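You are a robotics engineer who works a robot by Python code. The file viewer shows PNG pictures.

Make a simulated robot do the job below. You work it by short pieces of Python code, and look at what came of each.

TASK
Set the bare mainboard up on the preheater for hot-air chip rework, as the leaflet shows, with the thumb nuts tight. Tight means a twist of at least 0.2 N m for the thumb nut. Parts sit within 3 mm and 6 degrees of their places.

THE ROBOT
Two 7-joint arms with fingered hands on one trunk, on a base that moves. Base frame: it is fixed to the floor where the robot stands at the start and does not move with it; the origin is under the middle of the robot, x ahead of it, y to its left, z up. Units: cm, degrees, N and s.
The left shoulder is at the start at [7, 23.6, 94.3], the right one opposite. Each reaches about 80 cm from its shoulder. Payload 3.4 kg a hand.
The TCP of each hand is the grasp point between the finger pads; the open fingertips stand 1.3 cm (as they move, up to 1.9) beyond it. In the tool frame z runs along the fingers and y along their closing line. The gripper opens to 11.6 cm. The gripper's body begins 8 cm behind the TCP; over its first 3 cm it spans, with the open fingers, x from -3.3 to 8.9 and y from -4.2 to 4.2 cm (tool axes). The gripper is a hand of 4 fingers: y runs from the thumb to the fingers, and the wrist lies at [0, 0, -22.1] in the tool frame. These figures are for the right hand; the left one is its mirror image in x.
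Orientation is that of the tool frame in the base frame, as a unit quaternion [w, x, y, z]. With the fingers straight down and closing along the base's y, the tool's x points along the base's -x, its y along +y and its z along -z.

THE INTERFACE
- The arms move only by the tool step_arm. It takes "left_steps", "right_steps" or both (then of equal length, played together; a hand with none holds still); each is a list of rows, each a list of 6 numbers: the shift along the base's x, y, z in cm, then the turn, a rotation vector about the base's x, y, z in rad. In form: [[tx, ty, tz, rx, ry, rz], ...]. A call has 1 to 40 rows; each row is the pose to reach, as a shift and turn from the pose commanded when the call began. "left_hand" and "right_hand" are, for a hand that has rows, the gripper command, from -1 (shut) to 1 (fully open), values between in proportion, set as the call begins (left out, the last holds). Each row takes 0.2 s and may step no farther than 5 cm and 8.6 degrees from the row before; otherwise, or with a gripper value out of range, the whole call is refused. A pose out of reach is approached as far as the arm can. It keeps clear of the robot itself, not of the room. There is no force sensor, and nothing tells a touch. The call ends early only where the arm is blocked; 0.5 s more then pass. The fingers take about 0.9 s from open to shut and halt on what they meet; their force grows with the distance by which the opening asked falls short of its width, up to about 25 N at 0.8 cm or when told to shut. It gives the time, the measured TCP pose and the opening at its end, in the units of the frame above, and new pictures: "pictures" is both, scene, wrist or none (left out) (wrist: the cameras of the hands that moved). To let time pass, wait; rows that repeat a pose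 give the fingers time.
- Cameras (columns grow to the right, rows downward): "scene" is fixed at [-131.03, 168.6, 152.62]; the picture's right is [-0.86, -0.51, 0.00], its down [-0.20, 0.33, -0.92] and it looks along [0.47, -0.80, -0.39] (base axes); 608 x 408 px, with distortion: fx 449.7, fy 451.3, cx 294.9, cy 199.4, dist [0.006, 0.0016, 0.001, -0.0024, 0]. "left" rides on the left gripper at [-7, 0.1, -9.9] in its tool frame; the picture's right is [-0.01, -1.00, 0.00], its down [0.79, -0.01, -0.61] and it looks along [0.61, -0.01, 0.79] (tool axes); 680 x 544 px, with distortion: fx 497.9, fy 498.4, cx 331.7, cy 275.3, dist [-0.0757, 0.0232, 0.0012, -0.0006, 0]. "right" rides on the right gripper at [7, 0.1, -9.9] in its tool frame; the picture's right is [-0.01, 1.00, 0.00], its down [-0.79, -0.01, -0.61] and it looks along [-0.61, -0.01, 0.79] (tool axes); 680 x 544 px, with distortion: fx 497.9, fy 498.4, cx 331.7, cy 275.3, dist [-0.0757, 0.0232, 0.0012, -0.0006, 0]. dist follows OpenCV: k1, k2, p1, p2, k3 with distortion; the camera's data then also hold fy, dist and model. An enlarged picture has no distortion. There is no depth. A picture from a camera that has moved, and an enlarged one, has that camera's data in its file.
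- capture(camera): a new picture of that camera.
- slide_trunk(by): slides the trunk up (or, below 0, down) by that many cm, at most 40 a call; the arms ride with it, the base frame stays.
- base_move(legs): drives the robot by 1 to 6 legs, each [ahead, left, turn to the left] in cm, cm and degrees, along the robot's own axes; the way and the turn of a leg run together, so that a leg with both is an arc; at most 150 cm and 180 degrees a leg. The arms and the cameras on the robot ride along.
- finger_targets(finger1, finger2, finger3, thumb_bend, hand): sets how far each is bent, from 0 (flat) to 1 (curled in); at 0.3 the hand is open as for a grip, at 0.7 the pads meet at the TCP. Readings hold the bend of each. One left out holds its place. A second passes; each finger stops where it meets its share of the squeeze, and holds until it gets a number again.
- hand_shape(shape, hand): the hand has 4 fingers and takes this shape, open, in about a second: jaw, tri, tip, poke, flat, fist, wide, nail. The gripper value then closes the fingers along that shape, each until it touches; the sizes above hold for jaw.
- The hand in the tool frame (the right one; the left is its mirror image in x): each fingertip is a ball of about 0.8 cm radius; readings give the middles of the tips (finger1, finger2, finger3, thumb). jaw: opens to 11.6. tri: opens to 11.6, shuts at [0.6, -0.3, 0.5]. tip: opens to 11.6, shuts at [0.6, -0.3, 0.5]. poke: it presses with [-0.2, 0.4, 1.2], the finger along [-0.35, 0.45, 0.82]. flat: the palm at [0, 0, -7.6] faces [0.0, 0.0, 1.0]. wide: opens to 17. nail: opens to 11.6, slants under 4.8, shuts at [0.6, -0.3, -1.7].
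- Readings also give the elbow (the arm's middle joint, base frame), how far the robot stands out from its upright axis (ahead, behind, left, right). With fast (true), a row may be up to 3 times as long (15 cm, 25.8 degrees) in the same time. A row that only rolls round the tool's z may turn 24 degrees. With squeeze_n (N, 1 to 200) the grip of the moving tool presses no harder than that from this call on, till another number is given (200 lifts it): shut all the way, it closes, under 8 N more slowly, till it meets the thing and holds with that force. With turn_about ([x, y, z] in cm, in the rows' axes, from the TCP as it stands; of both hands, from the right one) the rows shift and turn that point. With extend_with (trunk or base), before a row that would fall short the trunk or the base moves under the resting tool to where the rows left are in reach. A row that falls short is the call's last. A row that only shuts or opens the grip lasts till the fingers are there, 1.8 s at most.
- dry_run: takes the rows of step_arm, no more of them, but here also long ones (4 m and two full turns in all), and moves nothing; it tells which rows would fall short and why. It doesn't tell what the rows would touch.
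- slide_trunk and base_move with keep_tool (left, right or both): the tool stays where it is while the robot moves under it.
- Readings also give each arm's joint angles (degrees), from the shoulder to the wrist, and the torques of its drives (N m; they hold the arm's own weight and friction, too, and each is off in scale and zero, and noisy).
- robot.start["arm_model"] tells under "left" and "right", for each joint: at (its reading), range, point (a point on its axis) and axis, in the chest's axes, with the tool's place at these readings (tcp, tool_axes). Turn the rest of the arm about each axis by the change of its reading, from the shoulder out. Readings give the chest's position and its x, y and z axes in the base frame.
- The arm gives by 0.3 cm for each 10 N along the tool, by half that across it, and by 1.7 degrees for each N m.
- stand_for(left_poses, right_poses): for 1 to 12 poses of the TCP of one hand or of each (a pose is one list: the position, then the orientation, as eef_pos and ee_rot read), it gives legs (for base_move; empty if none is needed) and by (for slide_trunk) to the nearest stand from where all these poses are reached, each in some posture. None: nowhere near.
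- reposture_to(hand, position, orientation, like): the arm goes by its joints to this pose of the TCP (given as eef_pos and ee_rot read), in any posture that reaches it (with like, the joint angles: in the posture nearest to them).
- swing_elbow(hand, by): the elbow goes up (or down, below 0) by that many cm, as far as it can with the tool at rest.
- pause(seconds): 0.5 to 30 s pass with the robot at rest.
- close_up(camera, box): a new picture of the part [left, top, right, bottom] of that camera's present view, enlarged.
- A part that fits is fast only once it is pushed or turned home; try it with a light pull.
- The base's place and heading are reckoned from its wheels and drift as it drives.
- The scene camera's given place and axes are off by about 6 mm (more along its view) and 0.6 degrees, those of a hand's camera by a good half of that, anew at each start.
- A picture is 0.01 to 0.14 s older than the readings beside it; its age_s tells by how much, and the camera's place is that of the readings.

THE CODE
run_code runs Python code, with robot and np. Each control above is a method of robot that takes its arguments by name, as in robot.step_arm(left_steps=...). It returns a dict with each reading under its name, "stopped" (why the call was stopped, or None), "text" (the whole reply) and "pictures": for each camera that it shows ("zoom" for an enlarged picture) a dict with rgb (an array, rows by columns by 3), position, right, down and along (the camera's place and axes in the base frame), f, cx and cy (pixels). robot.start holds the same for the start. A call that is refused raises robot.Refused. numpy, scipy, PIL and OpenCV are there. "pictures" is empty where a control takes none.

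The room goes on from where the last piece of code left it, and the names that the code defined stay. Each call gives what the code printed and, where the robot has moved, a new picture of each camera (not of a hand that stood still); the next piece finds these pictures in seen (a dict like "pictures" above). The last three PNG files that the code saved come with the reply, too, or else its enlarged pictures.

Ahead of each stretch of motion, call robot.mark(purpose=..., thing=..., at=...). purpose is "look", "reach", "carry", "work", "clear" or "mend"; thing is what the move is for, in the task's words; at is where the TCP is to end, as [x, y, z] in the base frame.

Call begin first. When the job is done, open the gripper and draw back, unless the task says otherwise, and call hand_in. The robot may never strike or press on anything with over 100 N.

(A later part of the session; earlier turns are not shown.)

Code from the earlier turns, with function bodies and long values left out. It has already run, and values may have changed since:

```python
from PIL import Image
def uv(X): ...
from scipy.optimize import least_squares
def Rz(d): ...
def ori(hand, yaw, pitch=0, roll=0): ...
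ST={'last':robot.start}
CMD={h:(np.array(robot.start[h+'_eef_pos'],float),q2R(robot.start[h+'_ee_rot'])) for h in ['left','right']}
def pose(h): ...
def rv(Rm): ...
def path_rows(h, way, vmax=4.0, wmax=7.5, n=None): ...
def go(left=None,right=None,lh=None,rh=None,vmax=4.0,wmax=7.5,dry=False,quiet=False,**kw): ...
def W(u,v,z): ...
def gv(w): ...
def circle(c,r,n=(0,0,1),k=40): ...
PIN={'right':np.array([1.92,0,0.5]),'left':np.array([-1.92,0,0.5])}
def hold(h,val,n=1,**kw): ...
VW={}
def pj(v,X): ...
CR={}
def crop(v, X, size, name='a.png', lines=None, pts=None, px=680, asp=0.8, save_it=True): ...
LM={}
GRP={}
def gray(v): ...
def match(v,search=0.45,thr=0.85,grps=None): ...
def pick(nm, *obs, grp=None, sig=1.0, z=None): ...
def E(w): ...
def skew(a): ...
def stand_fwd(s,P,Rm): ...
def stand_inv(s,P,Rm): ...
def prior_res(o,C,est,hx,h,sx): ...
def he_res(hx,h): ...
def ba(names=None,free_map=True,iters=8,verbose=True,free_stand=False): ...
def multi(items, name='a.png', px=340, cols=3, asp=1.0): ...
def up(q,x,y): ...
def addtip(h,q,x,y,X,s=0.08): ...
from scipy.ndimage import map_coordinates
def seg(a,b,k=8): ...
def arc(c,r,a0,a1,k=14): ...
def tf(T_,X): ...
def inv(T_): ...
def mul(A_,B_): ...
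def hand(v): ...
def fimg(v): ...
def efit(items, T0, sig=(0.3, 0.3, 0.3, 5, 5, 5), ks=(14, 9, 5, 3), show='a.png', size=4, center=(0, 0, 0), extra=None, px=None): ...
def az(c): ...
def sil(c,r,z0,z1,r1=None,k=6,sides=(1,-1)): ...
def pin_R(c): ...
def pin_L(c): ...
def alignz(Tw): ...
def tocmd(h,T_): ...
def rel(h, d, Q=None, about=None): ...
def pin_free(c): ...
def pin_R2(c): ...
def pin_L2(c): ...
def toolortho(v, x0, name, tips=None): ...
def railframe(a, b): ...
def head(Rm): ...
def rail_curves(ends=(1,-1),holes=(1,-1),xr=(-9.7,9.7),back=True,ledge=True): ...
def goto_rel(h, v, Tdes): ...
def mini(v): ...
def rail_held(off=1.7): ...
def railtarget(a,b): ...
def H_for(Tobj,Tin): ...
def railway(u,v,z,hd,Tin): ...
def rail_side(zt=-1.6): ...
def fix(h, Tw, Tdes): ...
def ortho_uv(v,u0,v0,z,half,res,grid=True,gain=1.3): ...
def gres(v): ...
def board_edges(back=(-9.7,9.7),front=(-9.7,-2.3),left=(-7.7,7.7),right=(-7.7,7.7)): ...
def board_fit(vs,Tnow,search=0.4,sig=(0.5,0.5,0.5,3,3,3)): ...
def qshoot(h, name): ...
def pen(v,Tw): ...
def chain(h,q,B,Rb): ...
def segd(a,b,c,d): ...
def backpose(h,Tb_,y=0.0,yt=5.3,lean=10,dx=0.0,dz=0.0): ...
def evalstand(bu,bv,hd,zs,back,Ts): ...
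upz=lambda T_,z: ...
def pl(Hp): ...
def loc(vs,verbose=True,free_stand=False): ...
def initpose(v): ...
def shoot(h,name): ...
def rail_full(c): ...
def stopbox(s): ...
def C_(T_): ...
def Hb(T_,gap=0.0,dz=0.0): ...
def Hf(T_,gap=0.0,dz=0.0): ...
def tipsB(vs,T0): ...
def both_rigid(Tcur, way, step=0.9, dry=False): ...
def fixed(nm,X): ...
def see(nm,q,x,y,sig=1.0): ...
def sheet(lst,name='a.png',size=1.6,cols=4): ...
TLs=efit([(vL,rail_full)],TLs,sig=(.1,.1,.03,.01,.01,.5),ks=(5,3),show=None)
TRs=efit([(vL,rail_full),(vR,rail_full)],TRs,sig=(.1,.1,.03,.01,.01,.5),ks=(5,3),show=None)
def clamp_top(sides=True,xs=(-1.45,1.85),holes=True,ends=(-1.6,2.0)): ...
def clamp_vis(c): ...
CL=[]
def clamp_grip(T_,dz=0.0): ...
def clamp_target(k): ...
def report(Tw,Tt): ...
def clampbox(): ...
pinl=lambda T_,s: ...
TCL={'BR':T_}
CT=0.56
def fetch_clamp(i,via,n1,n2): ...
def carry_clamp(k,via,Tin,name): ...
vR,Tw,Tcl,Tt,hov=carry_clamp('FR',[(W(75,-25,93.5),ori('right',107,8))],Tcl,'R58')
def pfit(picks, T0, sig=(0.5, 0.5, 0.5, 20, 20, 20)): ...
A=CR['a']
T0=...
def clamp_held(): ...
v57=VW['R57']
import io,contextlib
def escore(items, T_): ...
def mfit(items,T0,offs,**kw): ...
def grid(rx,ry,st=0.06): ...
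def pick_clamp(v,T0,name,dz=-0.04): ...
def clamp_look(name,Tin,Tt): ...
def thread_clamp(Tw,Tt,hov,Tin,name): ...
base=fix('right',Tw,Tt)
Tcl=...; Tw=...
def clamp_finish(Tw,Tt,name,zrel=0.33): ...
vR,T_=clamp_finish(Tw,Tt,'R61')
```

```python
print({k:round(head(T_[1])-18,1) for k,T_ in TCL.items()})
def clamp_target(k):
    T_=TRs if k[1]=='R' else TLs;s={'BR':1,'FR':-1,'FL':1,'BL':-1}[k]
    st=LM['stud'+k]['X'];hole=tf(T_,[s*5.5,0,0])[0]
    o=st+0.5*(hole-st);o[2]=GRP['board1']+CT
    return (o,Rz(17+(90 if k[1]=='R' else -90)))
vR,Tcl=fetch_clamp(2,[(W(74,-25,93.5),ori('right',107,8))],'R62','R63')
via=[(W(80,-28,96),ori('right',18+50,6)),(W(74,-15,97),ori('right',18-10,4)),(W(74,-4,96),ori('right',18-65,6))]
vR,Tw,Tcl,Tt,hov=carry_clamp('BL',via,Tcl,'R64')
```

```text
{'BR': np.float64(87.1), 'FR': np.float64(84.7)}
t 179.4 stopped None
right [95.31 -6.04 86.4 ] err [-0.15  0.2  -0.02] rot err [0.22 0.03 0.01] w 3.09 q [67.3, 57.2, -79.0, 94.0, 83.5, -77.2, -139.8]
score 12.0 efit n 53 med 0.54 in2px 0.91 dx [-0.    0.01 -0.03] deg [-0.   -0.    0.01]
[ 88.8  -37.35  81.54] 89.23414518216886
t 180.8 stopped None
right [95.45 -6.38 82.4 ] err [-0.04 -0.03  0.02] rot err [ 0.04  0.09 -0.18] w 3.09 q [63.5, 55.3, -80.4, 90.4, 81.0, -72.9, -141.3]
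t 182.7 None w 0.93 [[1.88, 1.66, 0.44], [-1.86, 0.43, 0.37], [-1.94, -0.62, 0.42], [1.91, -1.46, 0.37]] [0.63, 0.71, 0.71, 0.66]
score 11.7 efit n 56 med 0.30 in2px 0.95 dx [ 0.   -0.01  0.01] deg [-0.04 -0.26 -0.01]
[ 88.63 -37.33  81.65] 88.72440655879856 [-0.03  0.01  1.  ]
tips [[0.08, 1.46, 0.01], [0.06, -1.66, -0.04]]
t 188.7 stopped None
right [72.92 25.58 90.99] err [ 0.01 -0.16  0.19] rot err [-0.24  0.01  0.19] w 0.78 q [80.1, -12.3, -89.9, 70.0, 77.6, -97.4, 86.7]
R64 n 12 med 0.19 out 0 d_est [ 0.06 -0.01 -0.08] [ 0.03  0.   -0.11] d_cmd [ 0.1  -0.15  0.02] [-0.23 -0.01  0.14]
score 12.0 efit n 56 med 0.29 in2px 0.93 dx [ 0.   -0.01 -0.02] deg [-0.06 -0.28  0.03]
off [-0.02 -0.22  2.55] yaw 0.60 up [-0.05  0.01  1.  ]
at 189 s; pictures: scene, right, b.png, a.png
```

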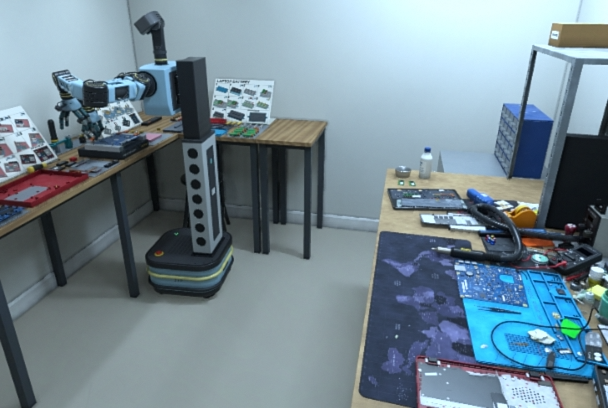

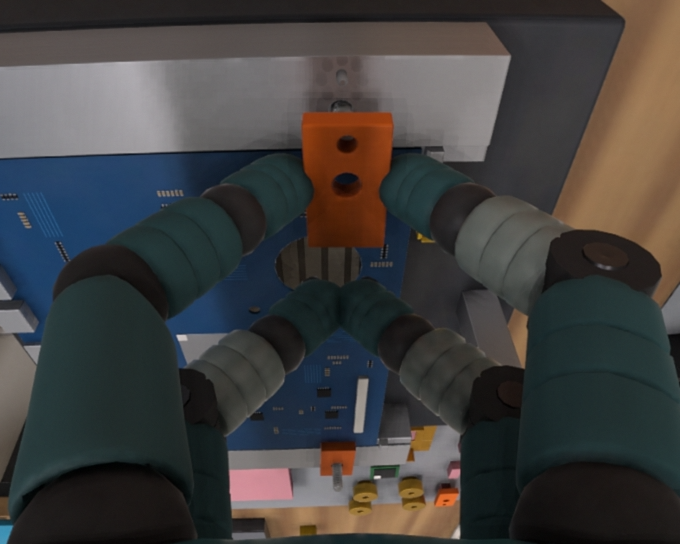

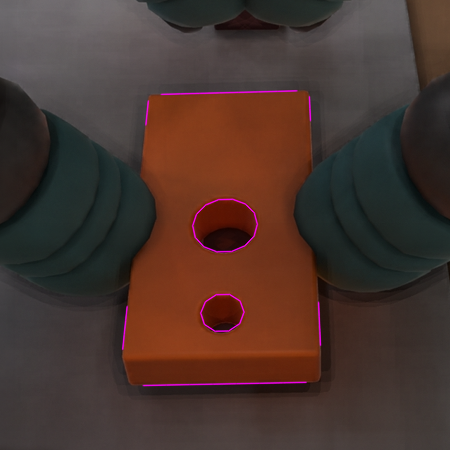

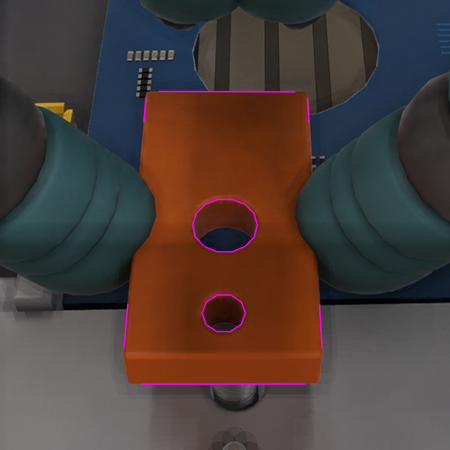

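```python
def noroll(v): return lambda T_:[(T_[1][:,2]@v['R'][:,1])/0.006]
def clamp_look(name,Tin,Tt):
    v=shoot('right',name);n=match(v,0.45,0.85);loc([v])
    Tw=mfit([(v,clamp_held())],mul(hand(v),Tin),grid(.18,.24),sig=(.15,.15,.08,3,3,3),ks=(10,5,3),size=5,show='a.png',extra=noroll(v));report(Tw,Tt)
    return v,Tw,mul(inv(hand(v)),Tw)
Tw=efit([(vR,clamp_held())],Tw,sig=(.15,.15,.08,3,3,3),ks=(5,3),show=None,extra=noroll(vR));report(Tw,Tt);Tcl=mul(inv(hand(vR)),Tw)
base=fix('right',Tw,Tt)
r=go(right=[(base[0]+[0,0,hov+0.25],base[1])])
vR,Tw,Tcl=clamp_look('R65',Tcl,Tt)
def soft(Tw,Tt,k=0.6): 
    return (Tw[0]+(1-k)*np.r_[(Tt[0]-Tw[0])[:2],0],Tw[1])
if np.linalg.norm((Tw[0]-Tt[0])[:2])<0.2:
    vR,Tw,Tcl=thread_clamp(soft(Tw,Tt),Tt,hov,Tcl,'R66')
    if Tw[0][2]-Tt[0][2]<hov-0.5 and Tw[1][2,2]>0.995:
        vR,T_=clamp_finish(Tw,Tt,'R67',0.45);TCL['BL']=T_
```

```text
efit n 56 med 0.46 in2px 0.93 dx [-0.  0.  0.] deg [-0.3   0.92 -0.11]
off [-0.02 -0.21  2.55] yaw 0.51 up [-0.04  0.01  1.  ]
t 190.1 stopped None
right [72.82 25.76 90.48] err [-0.05 -0.19 -0.09] rot err [-0.09 -0.08  0.14] w 0.77 q [79.4, -12.3, -89.2, 68.6, 78.4, -97.0, 85.7]
R65 n 12 med 0.18 out 0 d_est [ 0.11 -0.01  0.07] [ 0.03 -0.09 -0.06] d_cmd [ 0.09 -0.19 -0.02] [-0.07 -0.16  0.12]
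score 12.0 efit n 56 med 0.38 in2px 0.95 dx [-0. -0. -0.] deg [-0.01 -0.   -0.01]
off [-0.03 -0.03  2.28] yaw -0.02 up [-0. -0.  1.]
t 191.4 stopped None
right [72.91 25.81 89.77] err [ 0.02 -0.16  0.1 ] rot err [ 0.02 -0.1   0.21] w 0.82 q [78.1, -12.8, -90.6, 67.4, 77.7, -95.5, 85.2]
R66 n 12 med 0.15 out 0 d_est [ 0.1   0.   -0.06] [ 0.   -0.07 -0.11] d_cmd [ 0.04 -0.18  0.04] [ 0.   -0.2   0.11]
score 12.0 efit n 55 med 0.39 in2px 0.98 dx [-0.  0.  0.] deg [ 0.03  0.01 -0.  ]
off [0.   0.01 1.47] yaw -0.04 up [-0.  0.  1.]
t 192.4 stopped None
right [72.92 25.77 88.72] err [ 0.03 -0.2   0.07] rot err [ 0.02 -0.1   0.08] w 0.82 q [77.0, -13.0, -91.3, 66.6, 77.0, -94.6, 84.9]
t 194.2 None w 3.2 [[1.9, 2.38, 0.49], [-1.88, 2.29, 0.44], [-1.89, -2.35, 0.38], [1.92, -2.31, 0.45]] [0.59, 0.6, 0.59, 0.59]
R67 n 19 med 0.15 out 0 d_est [-0.03 -0.03 -0.01] [ 0.05 -0.07 -0.08] d_cmd [-0.05 -0.09 -0.03] [ 0.05 -0.17  0.06]
efit n 53 med 0.36 in2px 0.98 dx [-0.03  0.01 -0.08] deg [-0.38 -0.01 -0.1 ]
off [-0.02  0.02 -0.08] yaw -0.10 up [0.   0.01 1.  ]
at 195 s; pictures: scene, right, a.png
```

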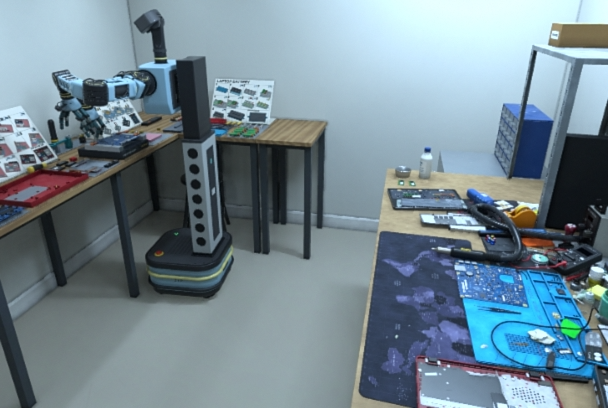

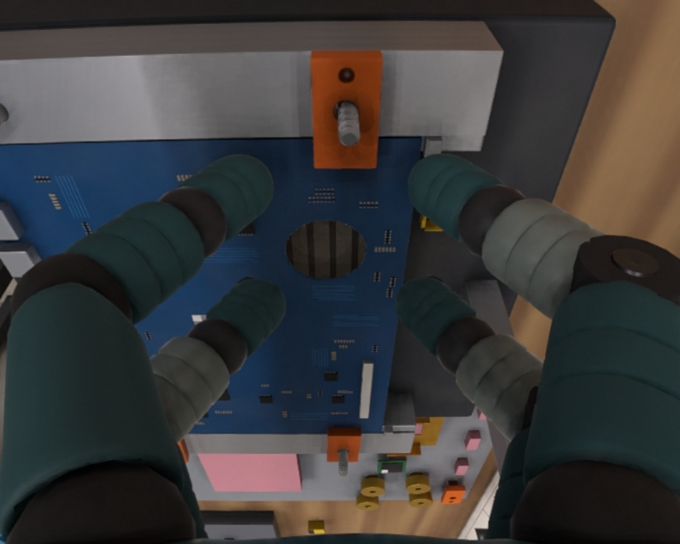

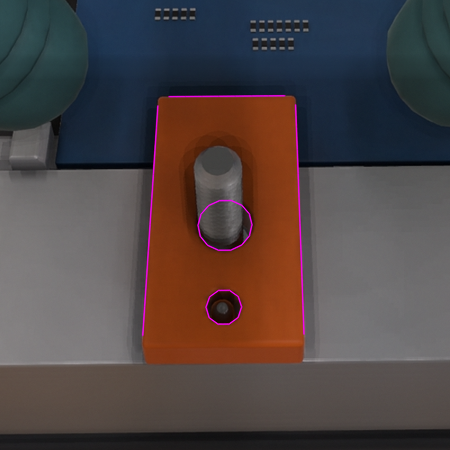

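```python
v12=VW['R12'];v50=VW['L50']
Image.fromarray(np.hstack([ortho_uv(v50,84,-42,81.4,7,0.028),ortho_uv(VW['R67'],84,-42,81.4,7,0.028)])).save('a.png')
multi([(VW['R56'],W(84,-40,81),8),(VW['R63'],W(84,-41,81),8),(v12,W(80.5,-41,81),4),(VW['L38'],W(80,-42,81),7)],'b.png',cols=4,px=280);
```

```text
ortho: v=-42.00-(x-250)*0.028, u=84.00-(y-250)*0.028
ortho: v=-42.00-(x-250)*0.028, u=84.00-(y-250)*0.028
at 195 s; pictures: a.png, b.png
```

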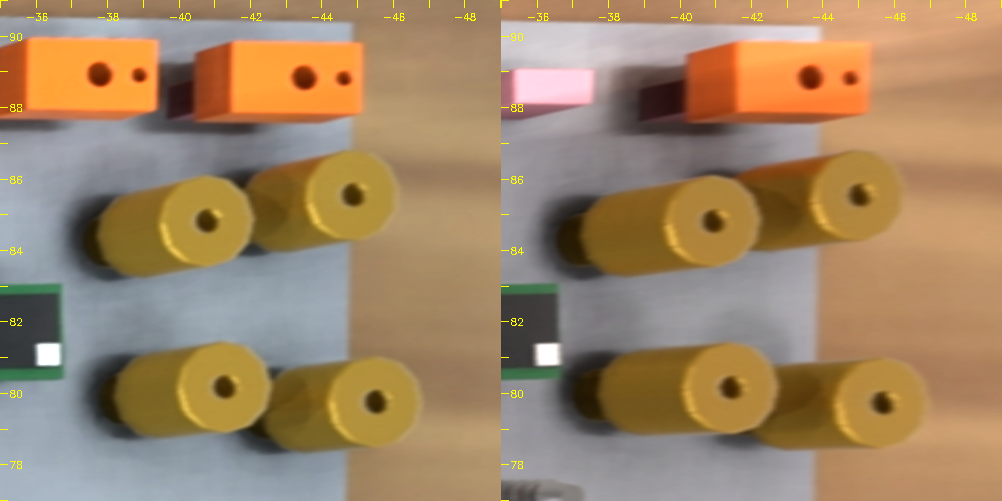

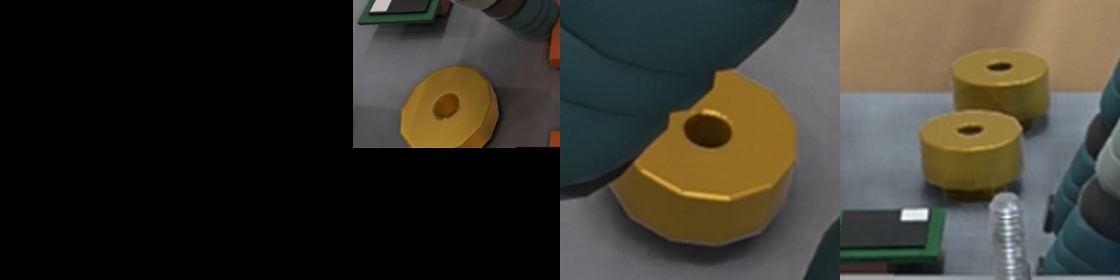

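```python
import inspect
for n in ['R54','R55','R56','R59','R60','R61','R63','R64','R65','R66','R67']:
    v=VW[n];print(n,uv(v['P']).round(1),round(head(v['R'])-18,1))
```

```text
R54 [ 77.4 -16.5  89.7] -93.2
R55 [ 77.3 -16.6  92.3] -92.8
R56 [ 88.9 -29.5  86.3] -90.8
R59 [ 66.1 -16.8  90.6] -92.8
R60 [ 66.2 -16.5  89.7] -92.8
R61 [ 66.1 -16.6  92.1] -92.4
R63 [ 88.9 -35.4  82.3] -90.8
R64 [77.3  1.8 90.8] 89.3
R65 [77.3  1.9 90.5] 89.0
R66 [77.3  2.  89.7] 89.1
R67 [77.2  2.1 92.1] 89.1
at 195 s; pictures: none, as the robot has not moved
```

```python
v=VW['R62'];print(uv(v['P']),uv(v['position']))
Image.fromarray(v['rgb']).resize((1080,860)).save('a.png')
im=ortho_uv(v,84.5,-43,81.6,7,0.016);Image.fromarray(im).save('b.png')
```

```text
[ 88.84 -35.21  86.3 ] [ 88.89 -44.01  95.37]
ortho: v=-43.00-(x-438)*0.016, u=84.50-(y-438)*0.016
at 195 s; pictures: a.png, b.png
```

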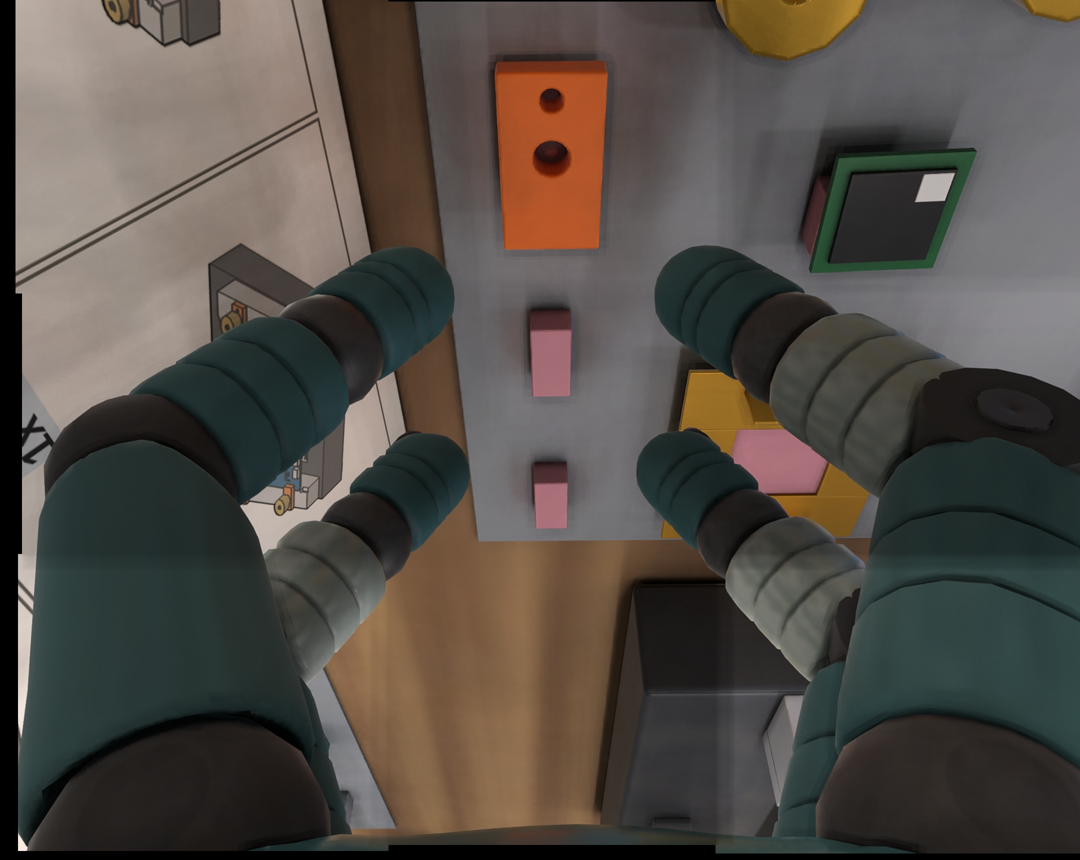

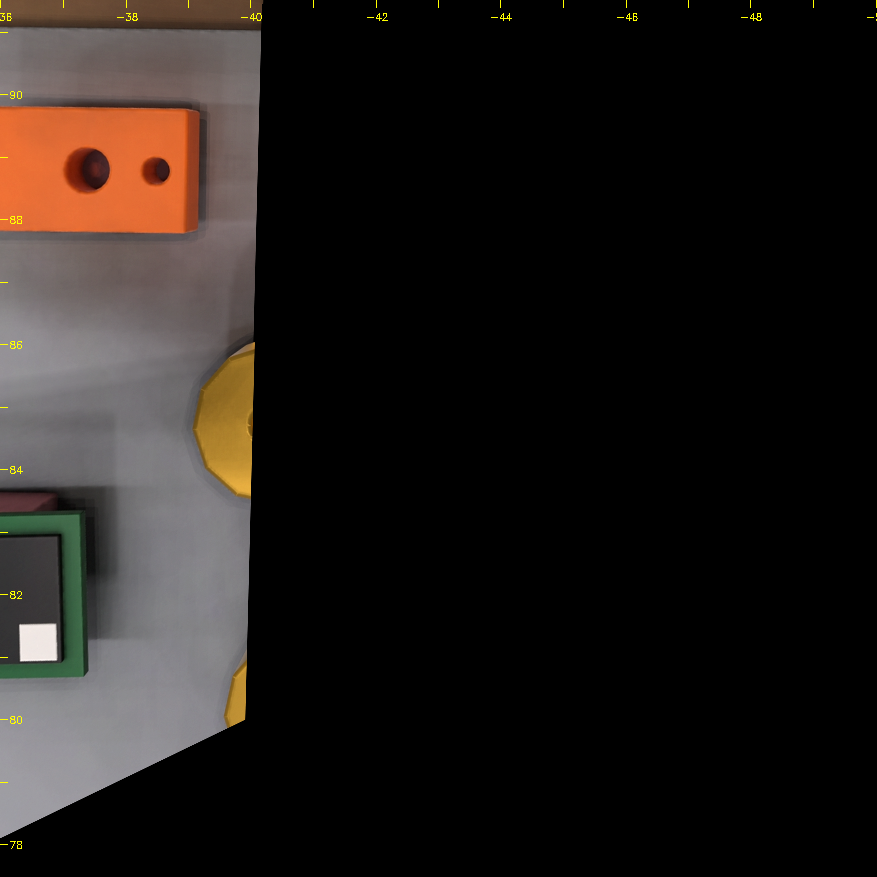

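```python
X=W(86,-43,81.6)
for n,v in VW.items():
    d=X-v['position']
    if d@v['along']<2: continue
    p=pj(v,X)[0]
    if 0<p[0]<2160 and 0<p[1]<1720 and 'rgb' in v: print(n,p.round(),np.linalg.norm(d).round(1),uv(v['position']).round(1))
```

```text
R12 [ 735. 1065.] 42.0 [ 56.2 -31.8 109. ]
L17 [ 902. 1566.] 61.4 [ 92.5  11.3 109.6]
L31 [1367. 1455.] 79.9 [ 72.2  30.7 109.1]
L32 [1367. 1454.] 79.9 [ 72.2  30.8 109.1]
L33 [1366. 1455.] 79.9 [ 72.3  30.8 109.2]
L35 [1366. 1454.] 79.9 [ 72.2  30.8 109.1]
L36 [1366. 1454.] 79.9 [ 72.2  30.8 109.1]
L37 [1366. 1454.] 79.9 [ 72.2  30.8 109.1]
L38 [1366. 1454.] 80.0 [ 72.2  30.8 109.1]
L39 [1366. 1454.] 80.0 [ 72.2  30.8 109.1]
L41 [1794. 1277.] 68.4 [ 73.1  18.2 109.3]
R42 [ 720. 1659.] 41.0 [ 47.7 -34.8  93.9]
L46 [1980. 1116.] 31.4 [ 73.  -23.4 102.4]
R46 [ 618. 1354.] 43.6 [ 48.9 -31.2 101.2]
L50 [1405. 1590.] 66.2 [ 73.3  15.1 110.7]
L51 [1366. 1501.] 78.8 [ 72.   29.3 109.6]
L53 [1366. 1501.] 78.8 [ 72.   29.3 109.6]
R64 [1352. 1551.] 57.4 [76.9 10.7 99.8]
R65 [1377. 1588.] 57.3 [77.2 10.7 99.6]
R66 [1381. 1612.] 57.1 [77.2 10.8 98.8]
R67 [1373. 1541.] 58.0 [ 77.2  10.9 101.2]
at 195 s; pictures: none, as the robot has not moved
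```

```python
a=ortho_uv(VW['R12'],85,-42,81.6,7.5,0.03);b=ortho_uv(VW['L46'],85,-42,81.6,7.5,0.03)
Image.fromarray(np.hstack([a,b])).save('a.png')
multi([(VW['R12'],W(85,-42.5,81),14),(VW['R42'],W(85,-42.5,81),14),(VW['L46'],W(85,-42.5,81),14),(VW['R46'],W(85,-42.5,81),14)],'b.png',px=520,cols=2)
```

```text
ortho: v=-42.00-(x-250)*0.03, u=85.00-(y-250)*0.03
ortho: v=-42.00-(x-250)*0.03, u=85.00-(y-250)*0.03
at 195 s; pictures: a.png, b.png
```

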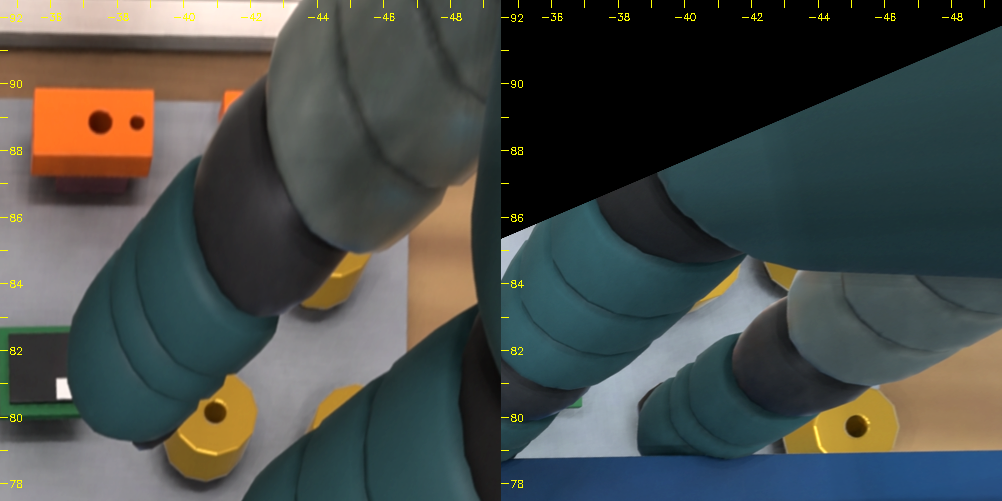

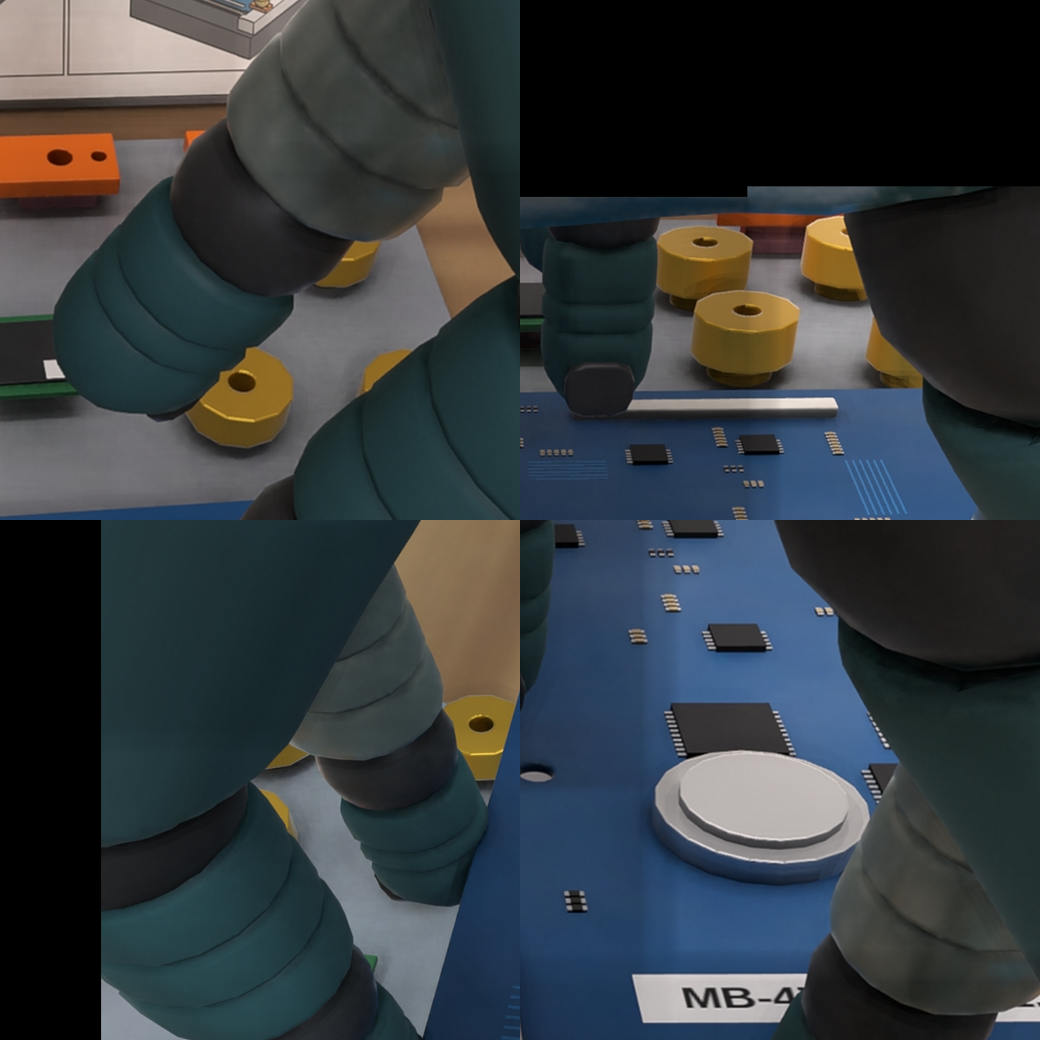

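```python
T0=(W(88.76,-43.15,81.62),CL[0][1])
def clamp_grip(T_,dz=0.0,dx=0.2):
    Rg=ori('right',head(T_[1]),8);return (tf(T_,[dx,0,dz])[0]-Rg@PIN['right'],Rg)
Hg=C_(clamp_grip(T0,4.0,0.55))
via=[(W(75,-3,96),ori('right',-47,6)),(W(75,-15,97),ori('right',8,4)),(W(81,-29,95),ori('right',68,6))]
w=via+[(Hg[0]+W(-1.5,1.0,4),Hg[1]),Hg]
r=robot.dry_run(right_steps=path_rows('right',w,3.5));print(r['text'])
if 'every row' in r['text']:
    robot.mark(purpose='reach',thing='clamp',at=(Hg[0]-[0,0,4]).round(1).tolist())
    r=go(right=w,rh=gv(2.9),vmax=3.5)
    vR=shoot('right','R68');loc([vR])
    Image.fromarray(vR['rgb']).resize((1080,860)).save('a.png')
    Image.fromarray(ortho_uv(vR,85,-42,81.6,7,0.016)).save('b.png')
```

```text
right hand would fall short: row 25, 26 (row 25: joint 6, 7 at its end (1 is at the shoulder); short by 0.1 cm and 30.0 degrees; another posture of the arm reaches the last pose; with extend_with the robot looks for a place from which the rows are in reach)
right fingertips at the last pose, as now bent (base frame): [[95.2, -13.9, 85.7], [94.2, -10.3, 86.3], [98.7, -8.9, 86.3], [99.8, -12.5, 85.7]]
at 195 s; pictures: scene
```

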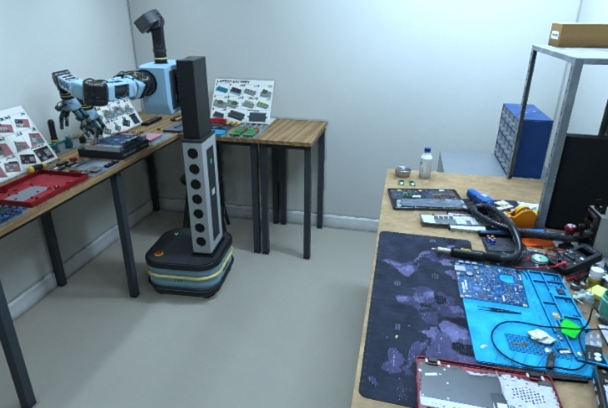

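```python
am=robot.start['arm_model']['right'];print(type(am),am if not isinstance(am,dict) else {k:(v if k!='joints' else [j['range'] for j in v]) for k,v in am.items()})
for hd,pt in [(107,8),(107,12),(107,4),(-73,8),(-73,12)]:
    Rg=ori('right',hd,pt);H_=C_((W(88.76,-42.6,85.62)-Rg@PIN['right'],Rg))
    if hd>0: w=via+[(H_[0]+W(-1.5,1.0,4),H_[1]),H_,(H_[0]-[0,0,4],H_[1])]
    else: w=[rel('right',W(0,-2,4)),(H_[0]+W(-1.5,3.0,6),H_[1]),H_,(H_[0]-[0,0,4],H_[1])]
    r=robot.dry_run(right_steps=path_rows('right',w,3.5));print(hd,pt,r['text'][:330])
print(r.keys())
```

```text
<class 'dict'> {'at': [163.84, 9.37, -146.65, 54.81, 161.81, -115.14, -67.1], 'range': [[-66.0, 170.0], [-23.0, 147.0], [-147.0, 147.0], [2.0, 144.0], [-164.0, 164.0], [-115.0, 115.0], [-172.0, 172.0]], 'point': [[6.8, -16.94, 0.02], [6.8, -23.63, 0.02], [9.04, -24.96, 7.8], [16.64, -26.53, 25.54], [24.0, -24.42, 32.15], [41.2, -17.21, 40.99], [41.22, -17.19, 35.49]], 'axis': [[0.0, -1.0, -0.0002], [0.961, 0.0001, -0.2764], [0.2727, -0.163, 0.9482], [-0.4907, 0.8242, 0.2828], [0.8335, 0.3494, 0.4281], [0.3869, -0.9221, -0.0007], [0.003, 0.0021, -1.0]], 'slides': [False, False, False, False, False, False, False], 'tcp': [41.27, -17.16, 18.85], 'tool_axes': [[-1.0, 0.0024, -0.003], [0.0024, 1.0, 0.0021], [0.003, 0.0021, -1.0]]}
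107 8 right hand would fall short: row 25, 26, 27 (row 25: joint 6, 7 at its end (1 is at the shoulder); short by 0.1 cm and 29.0 degrees; another posture of the arm reaches the last pose; with extend_with the robot looks for a place from which the rows are in reach)
right fingertips at the last pose, as now bent (base frame): [[95.2,
107 12 right hand would fall short: row 25, 26, 27 (row 25: joint 3, 7 at its end (1 is at the shoulder); short by 0.1 cm and 28.0 degrees; another posture of the arm reaches the last pose; with extend_with the robot looks for a place from which the rows are in reach)
right fingertips at the last pose, as now bent (base frame): [[95.2,
107 4 every row is in reach
right fingertips at the last pose, as now bent (base frame): [[95.2, -13.9, 81.7], [94.2, -10.3, 82.1], [98.7, -8.9, 82.1], [99.8, -12.5, 81.7]]
-73 8 every row is in reach
right fingertips at the last pose, as now bent (base frame): [[99.8, -12.5, 81.7], [100.8, -16.2, 82.3], [96.3, -17.5, 82.3], [95.2, -13.9, 81.7]]
-73 12 every row is in reach
right fingertips at the last pose, as now bent (base frame): [[99.8, -12.6, 81.7], [100.8, -16.1, 82.6], [96.3, -17.5, 82.6], [95.2, -13.9, 81.7]]
dict_keys(['stopped', 'text', 'every row is in reach', 'right fingertips at the last pose, as now bent (base frame)', 'pictures'])
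at 195 s; pictures: scene
```

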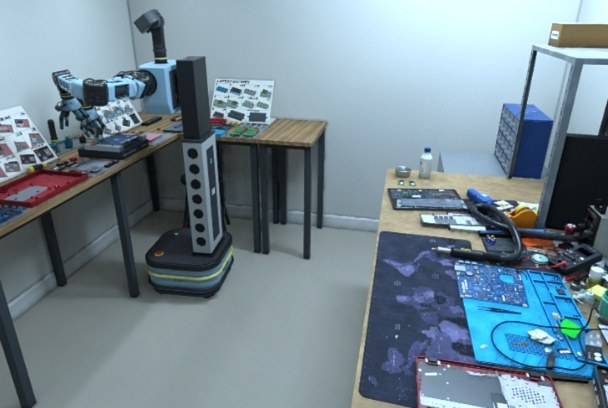

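```python
Rg=ori('right',107,8);H_=C_((W(88.76,-42.6,85.62)-Rg@PIN['right'],Rg))
vias={'a':[(W(76,-3,96),ori('right',-47,6)),(W(80,-15,97),ori('right',8,4)),(W(85,-29,95),ori('right',68,6))],
'b':[(W(78,-3,96),ori('right',-55,6)),(W(80,-22,97),ori('right',0,6)),(W(86,-35,92),ori('right',60,6))],
'c':[(W(76,0,95),ori('right',-40,6)),(W(76,-10,95),ori('right',30,4)),(W(80,-25,94),ori('right',95,8))],
'd':[(W(76,-3,94),ori('right',-47,6)),(W(77,-15,93),ori('right',8,4)),(W(83,-29,91),ori('right',68,6))],
'e':[(W(75,-3,94),ori('right',-47,6)),(W(75,-15,93),ori('right',8,4)),(W(81,-29,91),ori('right',68,6))]}
for k,vi in vias.items():
    w=vi+[(H_[0]+W(-1,1.0,2.5),H_[1]),H_,(H_[0]-[0,0,4],H_[1])]
    r=robot.dry_run(right_steps=path_rows('right',w,3.5));print(k,r['text'][:200])
print([ (n,VW[n].get('q')) for n in ['R62','R63']], VW['R63'].keys())
```

```text
a right hand would fall short: row 25 (row 25: joint 6, 7 at its end (1 is at the shoulder); short by 0.1 cm and 18.0 degrees; another posture of the arm reaches the last pose; with extend_with the robo
b right hand would fall short: row 25 (row 25: joint 6, 7 at its end (1 is at the shoulder); short by 0.1 cm and 18.0 degrees; another posture of the arm reaches the last pose; with extend_with the robo
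c right hand would fall short: row 28, 29, 30 (row 28: joint 6, 7 at its end (1 is at the shoulder); short by 0.2 cm and 30.0 degrees; another posture of the arm reaches the last pose; with extend_with 
d right hand would fall short: row 25 (row 25: joint 6, 7 at its end (1 is at the shoulder); short by 0.1 cm and 18.0 degrees; another posture of the arm reaches the last pose; with extend_with the robo
e right hand would fall short: row 25 (row 25: joint 6, 7 at its end (1 is at the shoulder); short by 0.1 cm and 18.0 degrees; another posture of the arm reaches the last pose; with extend_with the robo
[('R62', None), ('R63', None)] dict_keys(['name', 'hand', 'rgb', 'f', 'cx', 'cy', 'read', 'readcam', 'est', 'cmd', 'stand', 'tips', 'plain', 'obs', 'P', 'R', 'position', 'right', 'down', 'along', 'fl'])
at 195 s; pictures: scene
```

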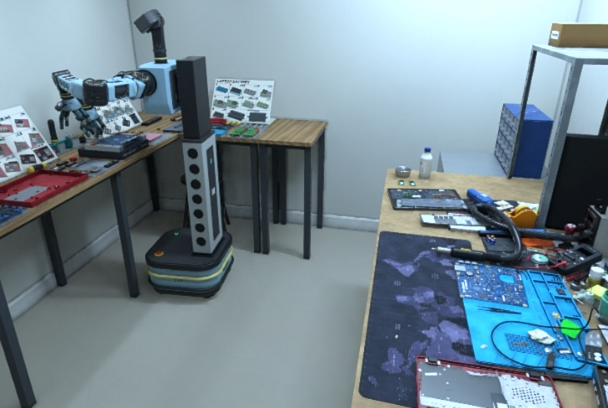

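```python
for pt in (8,6,5):
  Rg=ori('right',107,pt);H_=C_((W(88.76,-42.6,85.62)-Rg@PIN['right'],Rg))
  for k in 'abd':
    for wm in (7.5,5.5):
        w=vias[k]+[(H_[0]+W(-1,1.0,2.5),H_[1]),H_,(H_[0]-[0,0,4],H_[1])]
        rows=path_rows('right',w,3.5,wm)
        r=robot.dry_run(right_steps=rows);print(pt,k,wm,len(rows),r['text'][:150].split('\n')[0])
mini(VW['R63'])
```

```text
8 a 7.5 26 right hand would fall short: row 25 (row 25: joint 6, 7 at its end (1 is at the shoulder); short by 0.1 cm and 18.0 degrees; another posture of the ar
8 a 5.5 35 right hand would fall short: row 34 (row 34: joint 6, 7 at its end (1 is at the shoulder); short by 0.1 cm and 18.0 degrees; another posture of the ar
8 b 7.5 26 right hand would fall short: row 25 (row 25: joint 6, 7 at its end (1 is at the shoulder); short by 0.1 cm and 18.0 degrees; another posture of the ar
8 b 5.5 35 right hand would fall short: row 34 (row 34: joint 6, 7 at its end (1 is at the shoulder); short by 0.1 cm and 18.0 degrees; another posture of the ar
8 d 7.5 26 right hand would fall short: row 25 (row 25: joint 6, 7 at its end (1 is at the shoulder); short by 0.1 cm and 18.0 degrees; another posture of the ar
8 d 5.5 35 right hand would fall short: row 34 (row 34: joint 6, 7 at its end (1 is at the shoulder); short by 0.1 cm and 18.0 degrees; another posture of the ar
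6 a 7.5 26 right hand would fall short: row 25 (row 25: joint 6, 7 at its end (1 is at the shoulder); short by 0.1 cm and 19.0 degrees; another posture of the ar
6 a 5.5 35 right hand would fall short: row 34 (row 34: joint 6, 7 at its end (1 is at the shoulder); short by 0.1 cm and 19.0 degrees; another posture of the ar
6 b 7.5 26 right hand would fall short: row 25 (row 25: joint 6, 7 at its end (1 is at the shoulder); short by 0.1 cm and 19.0 degrees; another posture of the ar
6 b 5.5 35 right hand would fall short: row 34 (row 34: joint 6, 7 at its end (1 is at the shoulder); short by 0.1 cm and 19.0 degrees; another posture of the ar
6 d 7.5 26 right hand would fall short: row 25 (row 25: joint 6, 7 at its end (1 is at the shoulder); short by 0.1 cm and 19.0 degrees; another posture of the ar
6 d 5.5 35 right hand would fall short: row 34 (row 34: joint 6, 7 at its end (1 is at the shoulder); short by 0.1 cm and 19.0 degrees; another posture of the ar
5 a 7.5 26 right hand would fall short: row 25 (row 25: joint 6, 7 at its end (1 is at the shoulder); short by 0.1 cm and 19.0 degrees; another posture of the ar
5 a 5.5 35 right hand would fall short: row 34 (row 34: joint 6, 7 at its end (1 is at the shoulder); short by 0.1 cm and 19.0 degrees; another posture of the ar
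5 b 7.5 26 right hand would fall short: row 25 (row 25: joint 6, 7 at its end (1 is at the shoulder); short by 0.1 cm and 19.0 degrees; another posture of the ar
5 b 5.5 35 right hand would fall short: row 34 (row 34: joint 6, 7 at its end (1 is at the shoulder); short by 0.1 cm and 19.0 degrees; another posture of the ar
5 d 7.5 26 right hand would fall short: row 25 (row 25: joint 6, 7 at its end (1 is at the shoulder); short by 0.1 cm and 19.0 degrees; another posture of the ar
5 d 5.5 35 right hand would fall short: row 34 (row 34: joint 6, 7 at its end (1 is at the shoulder); short by 0.1 cm and 19.0 degrees; another posture of the ar
at 195 s; pictures: scene, z.png
```

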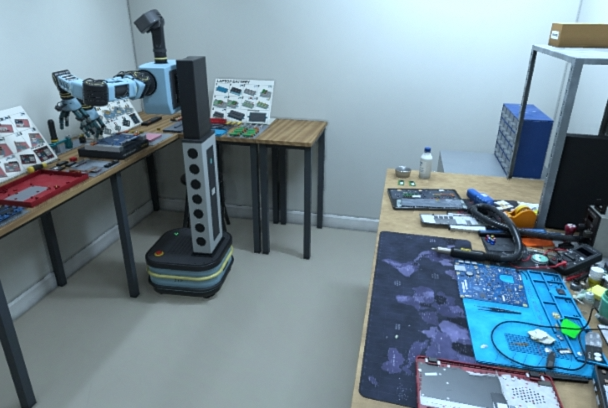

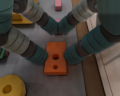

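```python
def fk(h,q,chest=None):
    am=robot.start['arm_model'][h];r=ST['last'];cp=np.array(r['chest position']) if chest is None else chest[0];ca=np.array(r['chest axes']).T if chest is None else chest[1]
    T_=(np.zeros(3),np.eye(3));pts=[]
    for i in range(7):
        a=np.array(am['axis'][i]);p=np.array(am['point'][i]);Q=E(a/np.linalg.norm(a)*np.radians(q[i]-am['at'][i]))
        pts.append(cp+ca@tf(T_,p)[0]);T_=mul(T_,(p-Q@p,Q))
    Tt=mul(T_,(np.array(am['tcp']),np.array(am['tool_axes']).T))
    return cp+ca@Tt[0],ca@Tt[1],pts
P_,R_,pts=fk('right',ST['last']['right_joint angles']);print(P_,ST['last']['right_eef_pos'],np.degrees(rv(R_@pose('right')[1].T)),pts[3],ST['last']['right_elbow'])
def ik(h,P,Rm,q0,ez=None,chest=None):
    def f(q):
        p,R_,pts=fk(h,q,chest);return np.r_[p-P,np.degrees(rv(R_@Rm.T))*0.5,(q-q0)*0.002,[] if ez is None else [(pts[3][2]-ez)*0.3]]
    s=least_squares(f,q0);return s.x,np.linalg.norm(s.fun[:6]),fk(h,s.x,chest)[2][3]
Rg=ori('right',107,8);H_=C_((W(88.76,-42.6,85.62)-Rg@PIN['right'],Rg))
q=np.array([60,10,-88,68,78,-98,-140.])
for ez in (100,104,108,112,116,120,124,128):
    q,e,el=ik('right',*H_,q,ez);print(ez,q.round(),round(e,2),uv(el).round())
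```

```text
[72.73 25.74 92.2 ] [72.88, 25.9, 92.18] [ 0.02 -0.   -0.05] [ 75.72  -1.44 114.61] [75.7, -1.73, 114.65]
100 [  26.   35.  -12.   92.   48. -108. -161.] 0.0 [ 60. -50. 100.]
104 [  32.   48.  -27.   92.   62.  -98. -154.] 0.0 [ 60. -54. 104.]
108 [  42.   56.  -45.   92.   73.  -89. -150.] 0.0 [ 61. -56. 108.]
112 [  58.   62.  -67.   92.   82.  -80. -148.] 0.0 [ 61. -57. 112.]
116 [  78.   63.  -94.   92.   91.  -72. -148.] 0.0 [ 62. -57. 116.]
120 [  98.   61. -120.   92.  101.  -63. -149.] 0.0 [ 64. -57. 120.]
124 [ 113.   54. -142.   92.  113.  -54. -152.] 0.0 [ 65. -55. 124.]
128 [ 122.   43. -160.   92.  131.  -44. -160.] 0.0 [ 67. -52. 128.]
at 195 s; pictures: none, as the robot has not moved
```

```python
w=vias['a']+[(Hg[0]+W(-1,1.0,2.5),Hg[1]),Hg]
robot.mark(purpose='reach',thing='clamp',at=(Hg[0]-[0,0,4]).round(1).tolist())
r=go(right=w,rh=gv(2.9),vmax=3.5);print(r['right_elbow'])
vR=shoot('right','R68');loc([vR])
Image.fromarray(vR['rgb']).resize((1080,860)).save('a.png')
Image.fromarray(ortho_uv(vR,85,-42,81.6,7,0.016)).save('b.png')
```

```text
t 201.5 stopped None
right [ 97.03 -11.46  86.36] err [ 0.02 -0.1  -0.06] rot err [ 0.06  0.01 -0.08] w 2.87 q [74.6, 63.8, -88.6, 92.3, 89.4, -73.3, -147.7]
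[76.78, -35.69, 115.14]
R68 n 0 med 0.00 out 0 d_est [0. 0. 0.] [ 0.  0. -0.] d_cmd [ 0.05 -0.02 -0.16] [ 0.09 -0.04 -0.03]
ortho: v=-42.00-(x-438)*0.016, u=85.00-(y-438)*0.016
at 201 s; pictures: scene, right, a.png, b.png
```

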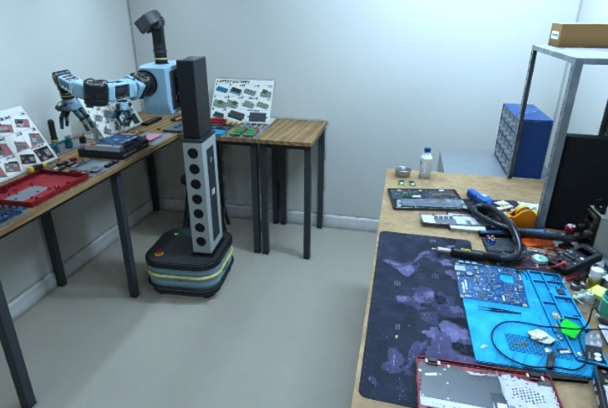

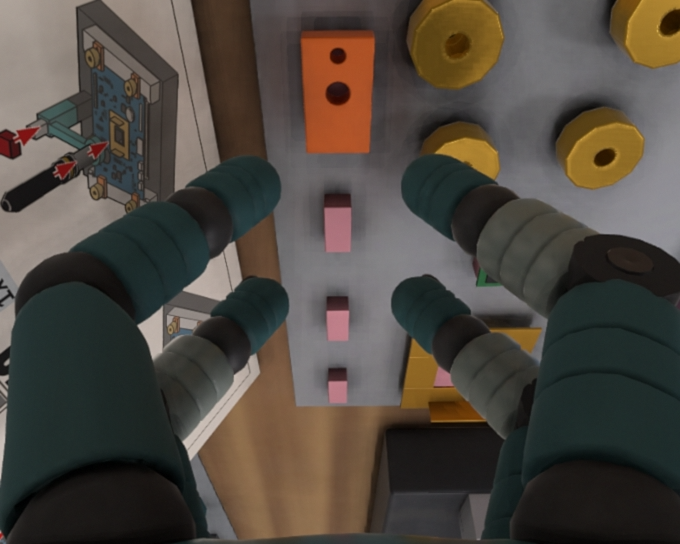

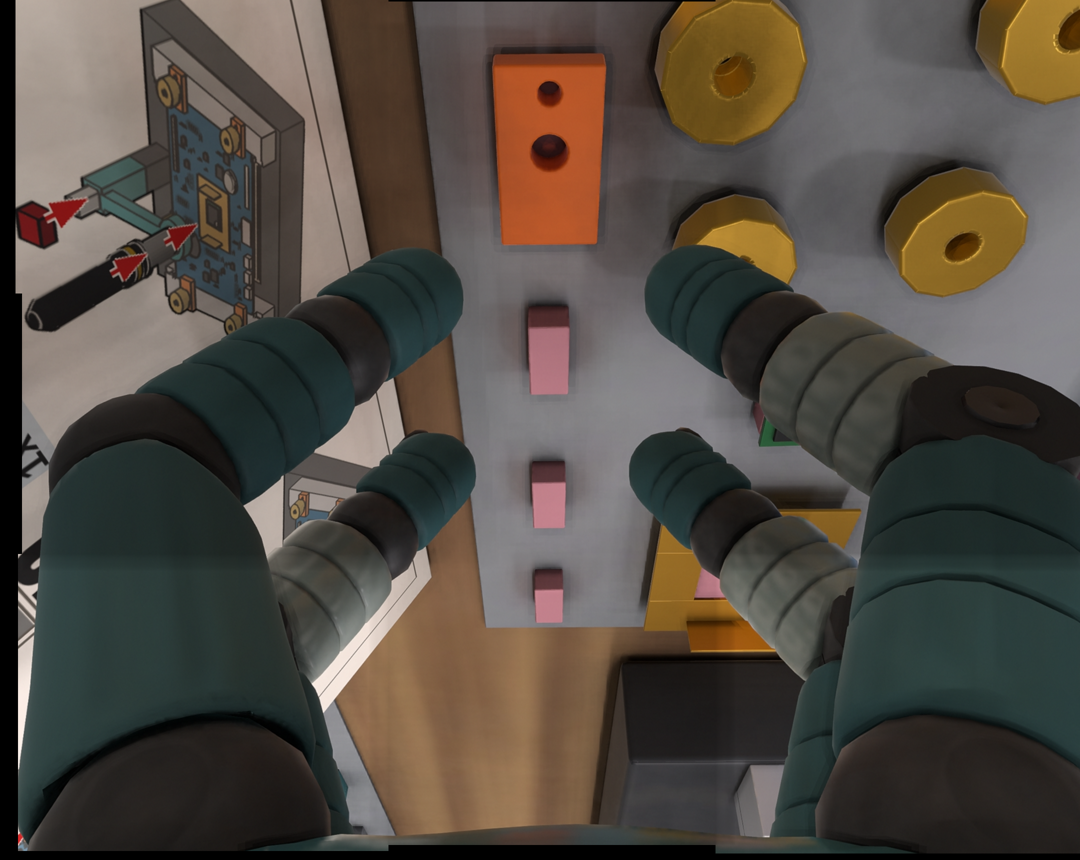

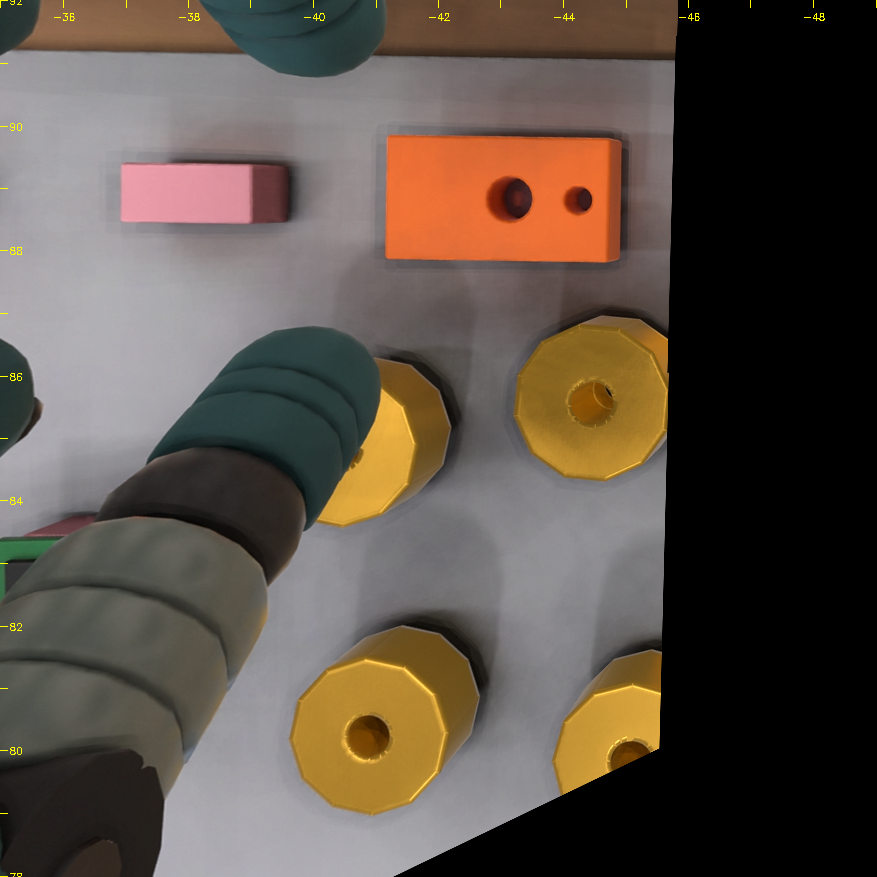

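```python
def clamp_held(): return [circle([0,0,0],0.36,k=14),circle([-1.1,0,0],0.225,k=10),seg([2.0,-0.6,0],[2.0,0.6,0],8),seg([-1.6,-0.85,-CT],[-1.6,0.85,-CT],8)]+[seg([-1.5,s,0],[-0.5,s,0],7) for s in (1,-1)]
T_=mfit([(vR,clamp_vis)],T0,grid(.42,.36),sig=(.3,.3,.06,.01,.01,2),ks=(8,5,3),show=None);print(uv(T_[0]),head(T_[1])-18)
Hg=clamp_grip(T_,-0.04,0.7)
r=go(right=[goto_rel('right',vR,(Hg[0]+[0,0,1.5],Hg[1])),goto_rel('right',vR,Hg)],vmax=1.3)
r=hold('right',-1,n=4,squeeze_n=8)
v2=shoot('right','R69');loc([v2],verbose=0)
Tw=mfit([(v2,clamp_held())],T_,grid(.42,.36),sig=(.2,.2,.12,2,2,3),ks=(10,5,3),size=5,show='b.png');print(uv(Tw[0]),head(Tw[1])-18,Rz(-18)@Tw[1][:,2])
Tcl=mul(inv(hand(v2)),Tw);print('tips',tf(inv(Tcl),v2['tips'][[0,3]]).round(2).tolist())
```

```text
score 12.0 efit n 53 med 0.62 in2px 0.89 dx [-0.01  0.02 -0.04] deg [-0.   -0.    0.01]
[ 88.84 -43.1   81.51] 89.08367499440729
t 202.7 stopped None
right [ 96.94 -11.2   82.41] err [-0.04 -0.08 -0.02] rot err [ 0.03  0.2  -0.02] w 2.87 q [70.5, 61.2, -89.6, 88.9, 87.8, -68.9, -148.5]
t 204.6 None w 0.87 [[1.85, 1.77, 0.46], [-1.92, 0.75, 0.53], [-1.89, -0.52, 0.53], [1.9, -1.4, 0.38]] [0.64, 0.7, 0.71, 0.64]
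score 11.9 efit n 54 med 0.22 in2px 0.94 dx [ 0.   -0.    0.01] deg [ 0.02 -0.28 -0.08]
[ 88.68 -43.13  81.6 ] 89.06923365583802 [-0.02 -0.    1.  ]
tips [[0.83, 1.71, 0.12], [0.77, -1.46, 0.12]]
at 205 s; pictures: scene, right, b.png
```

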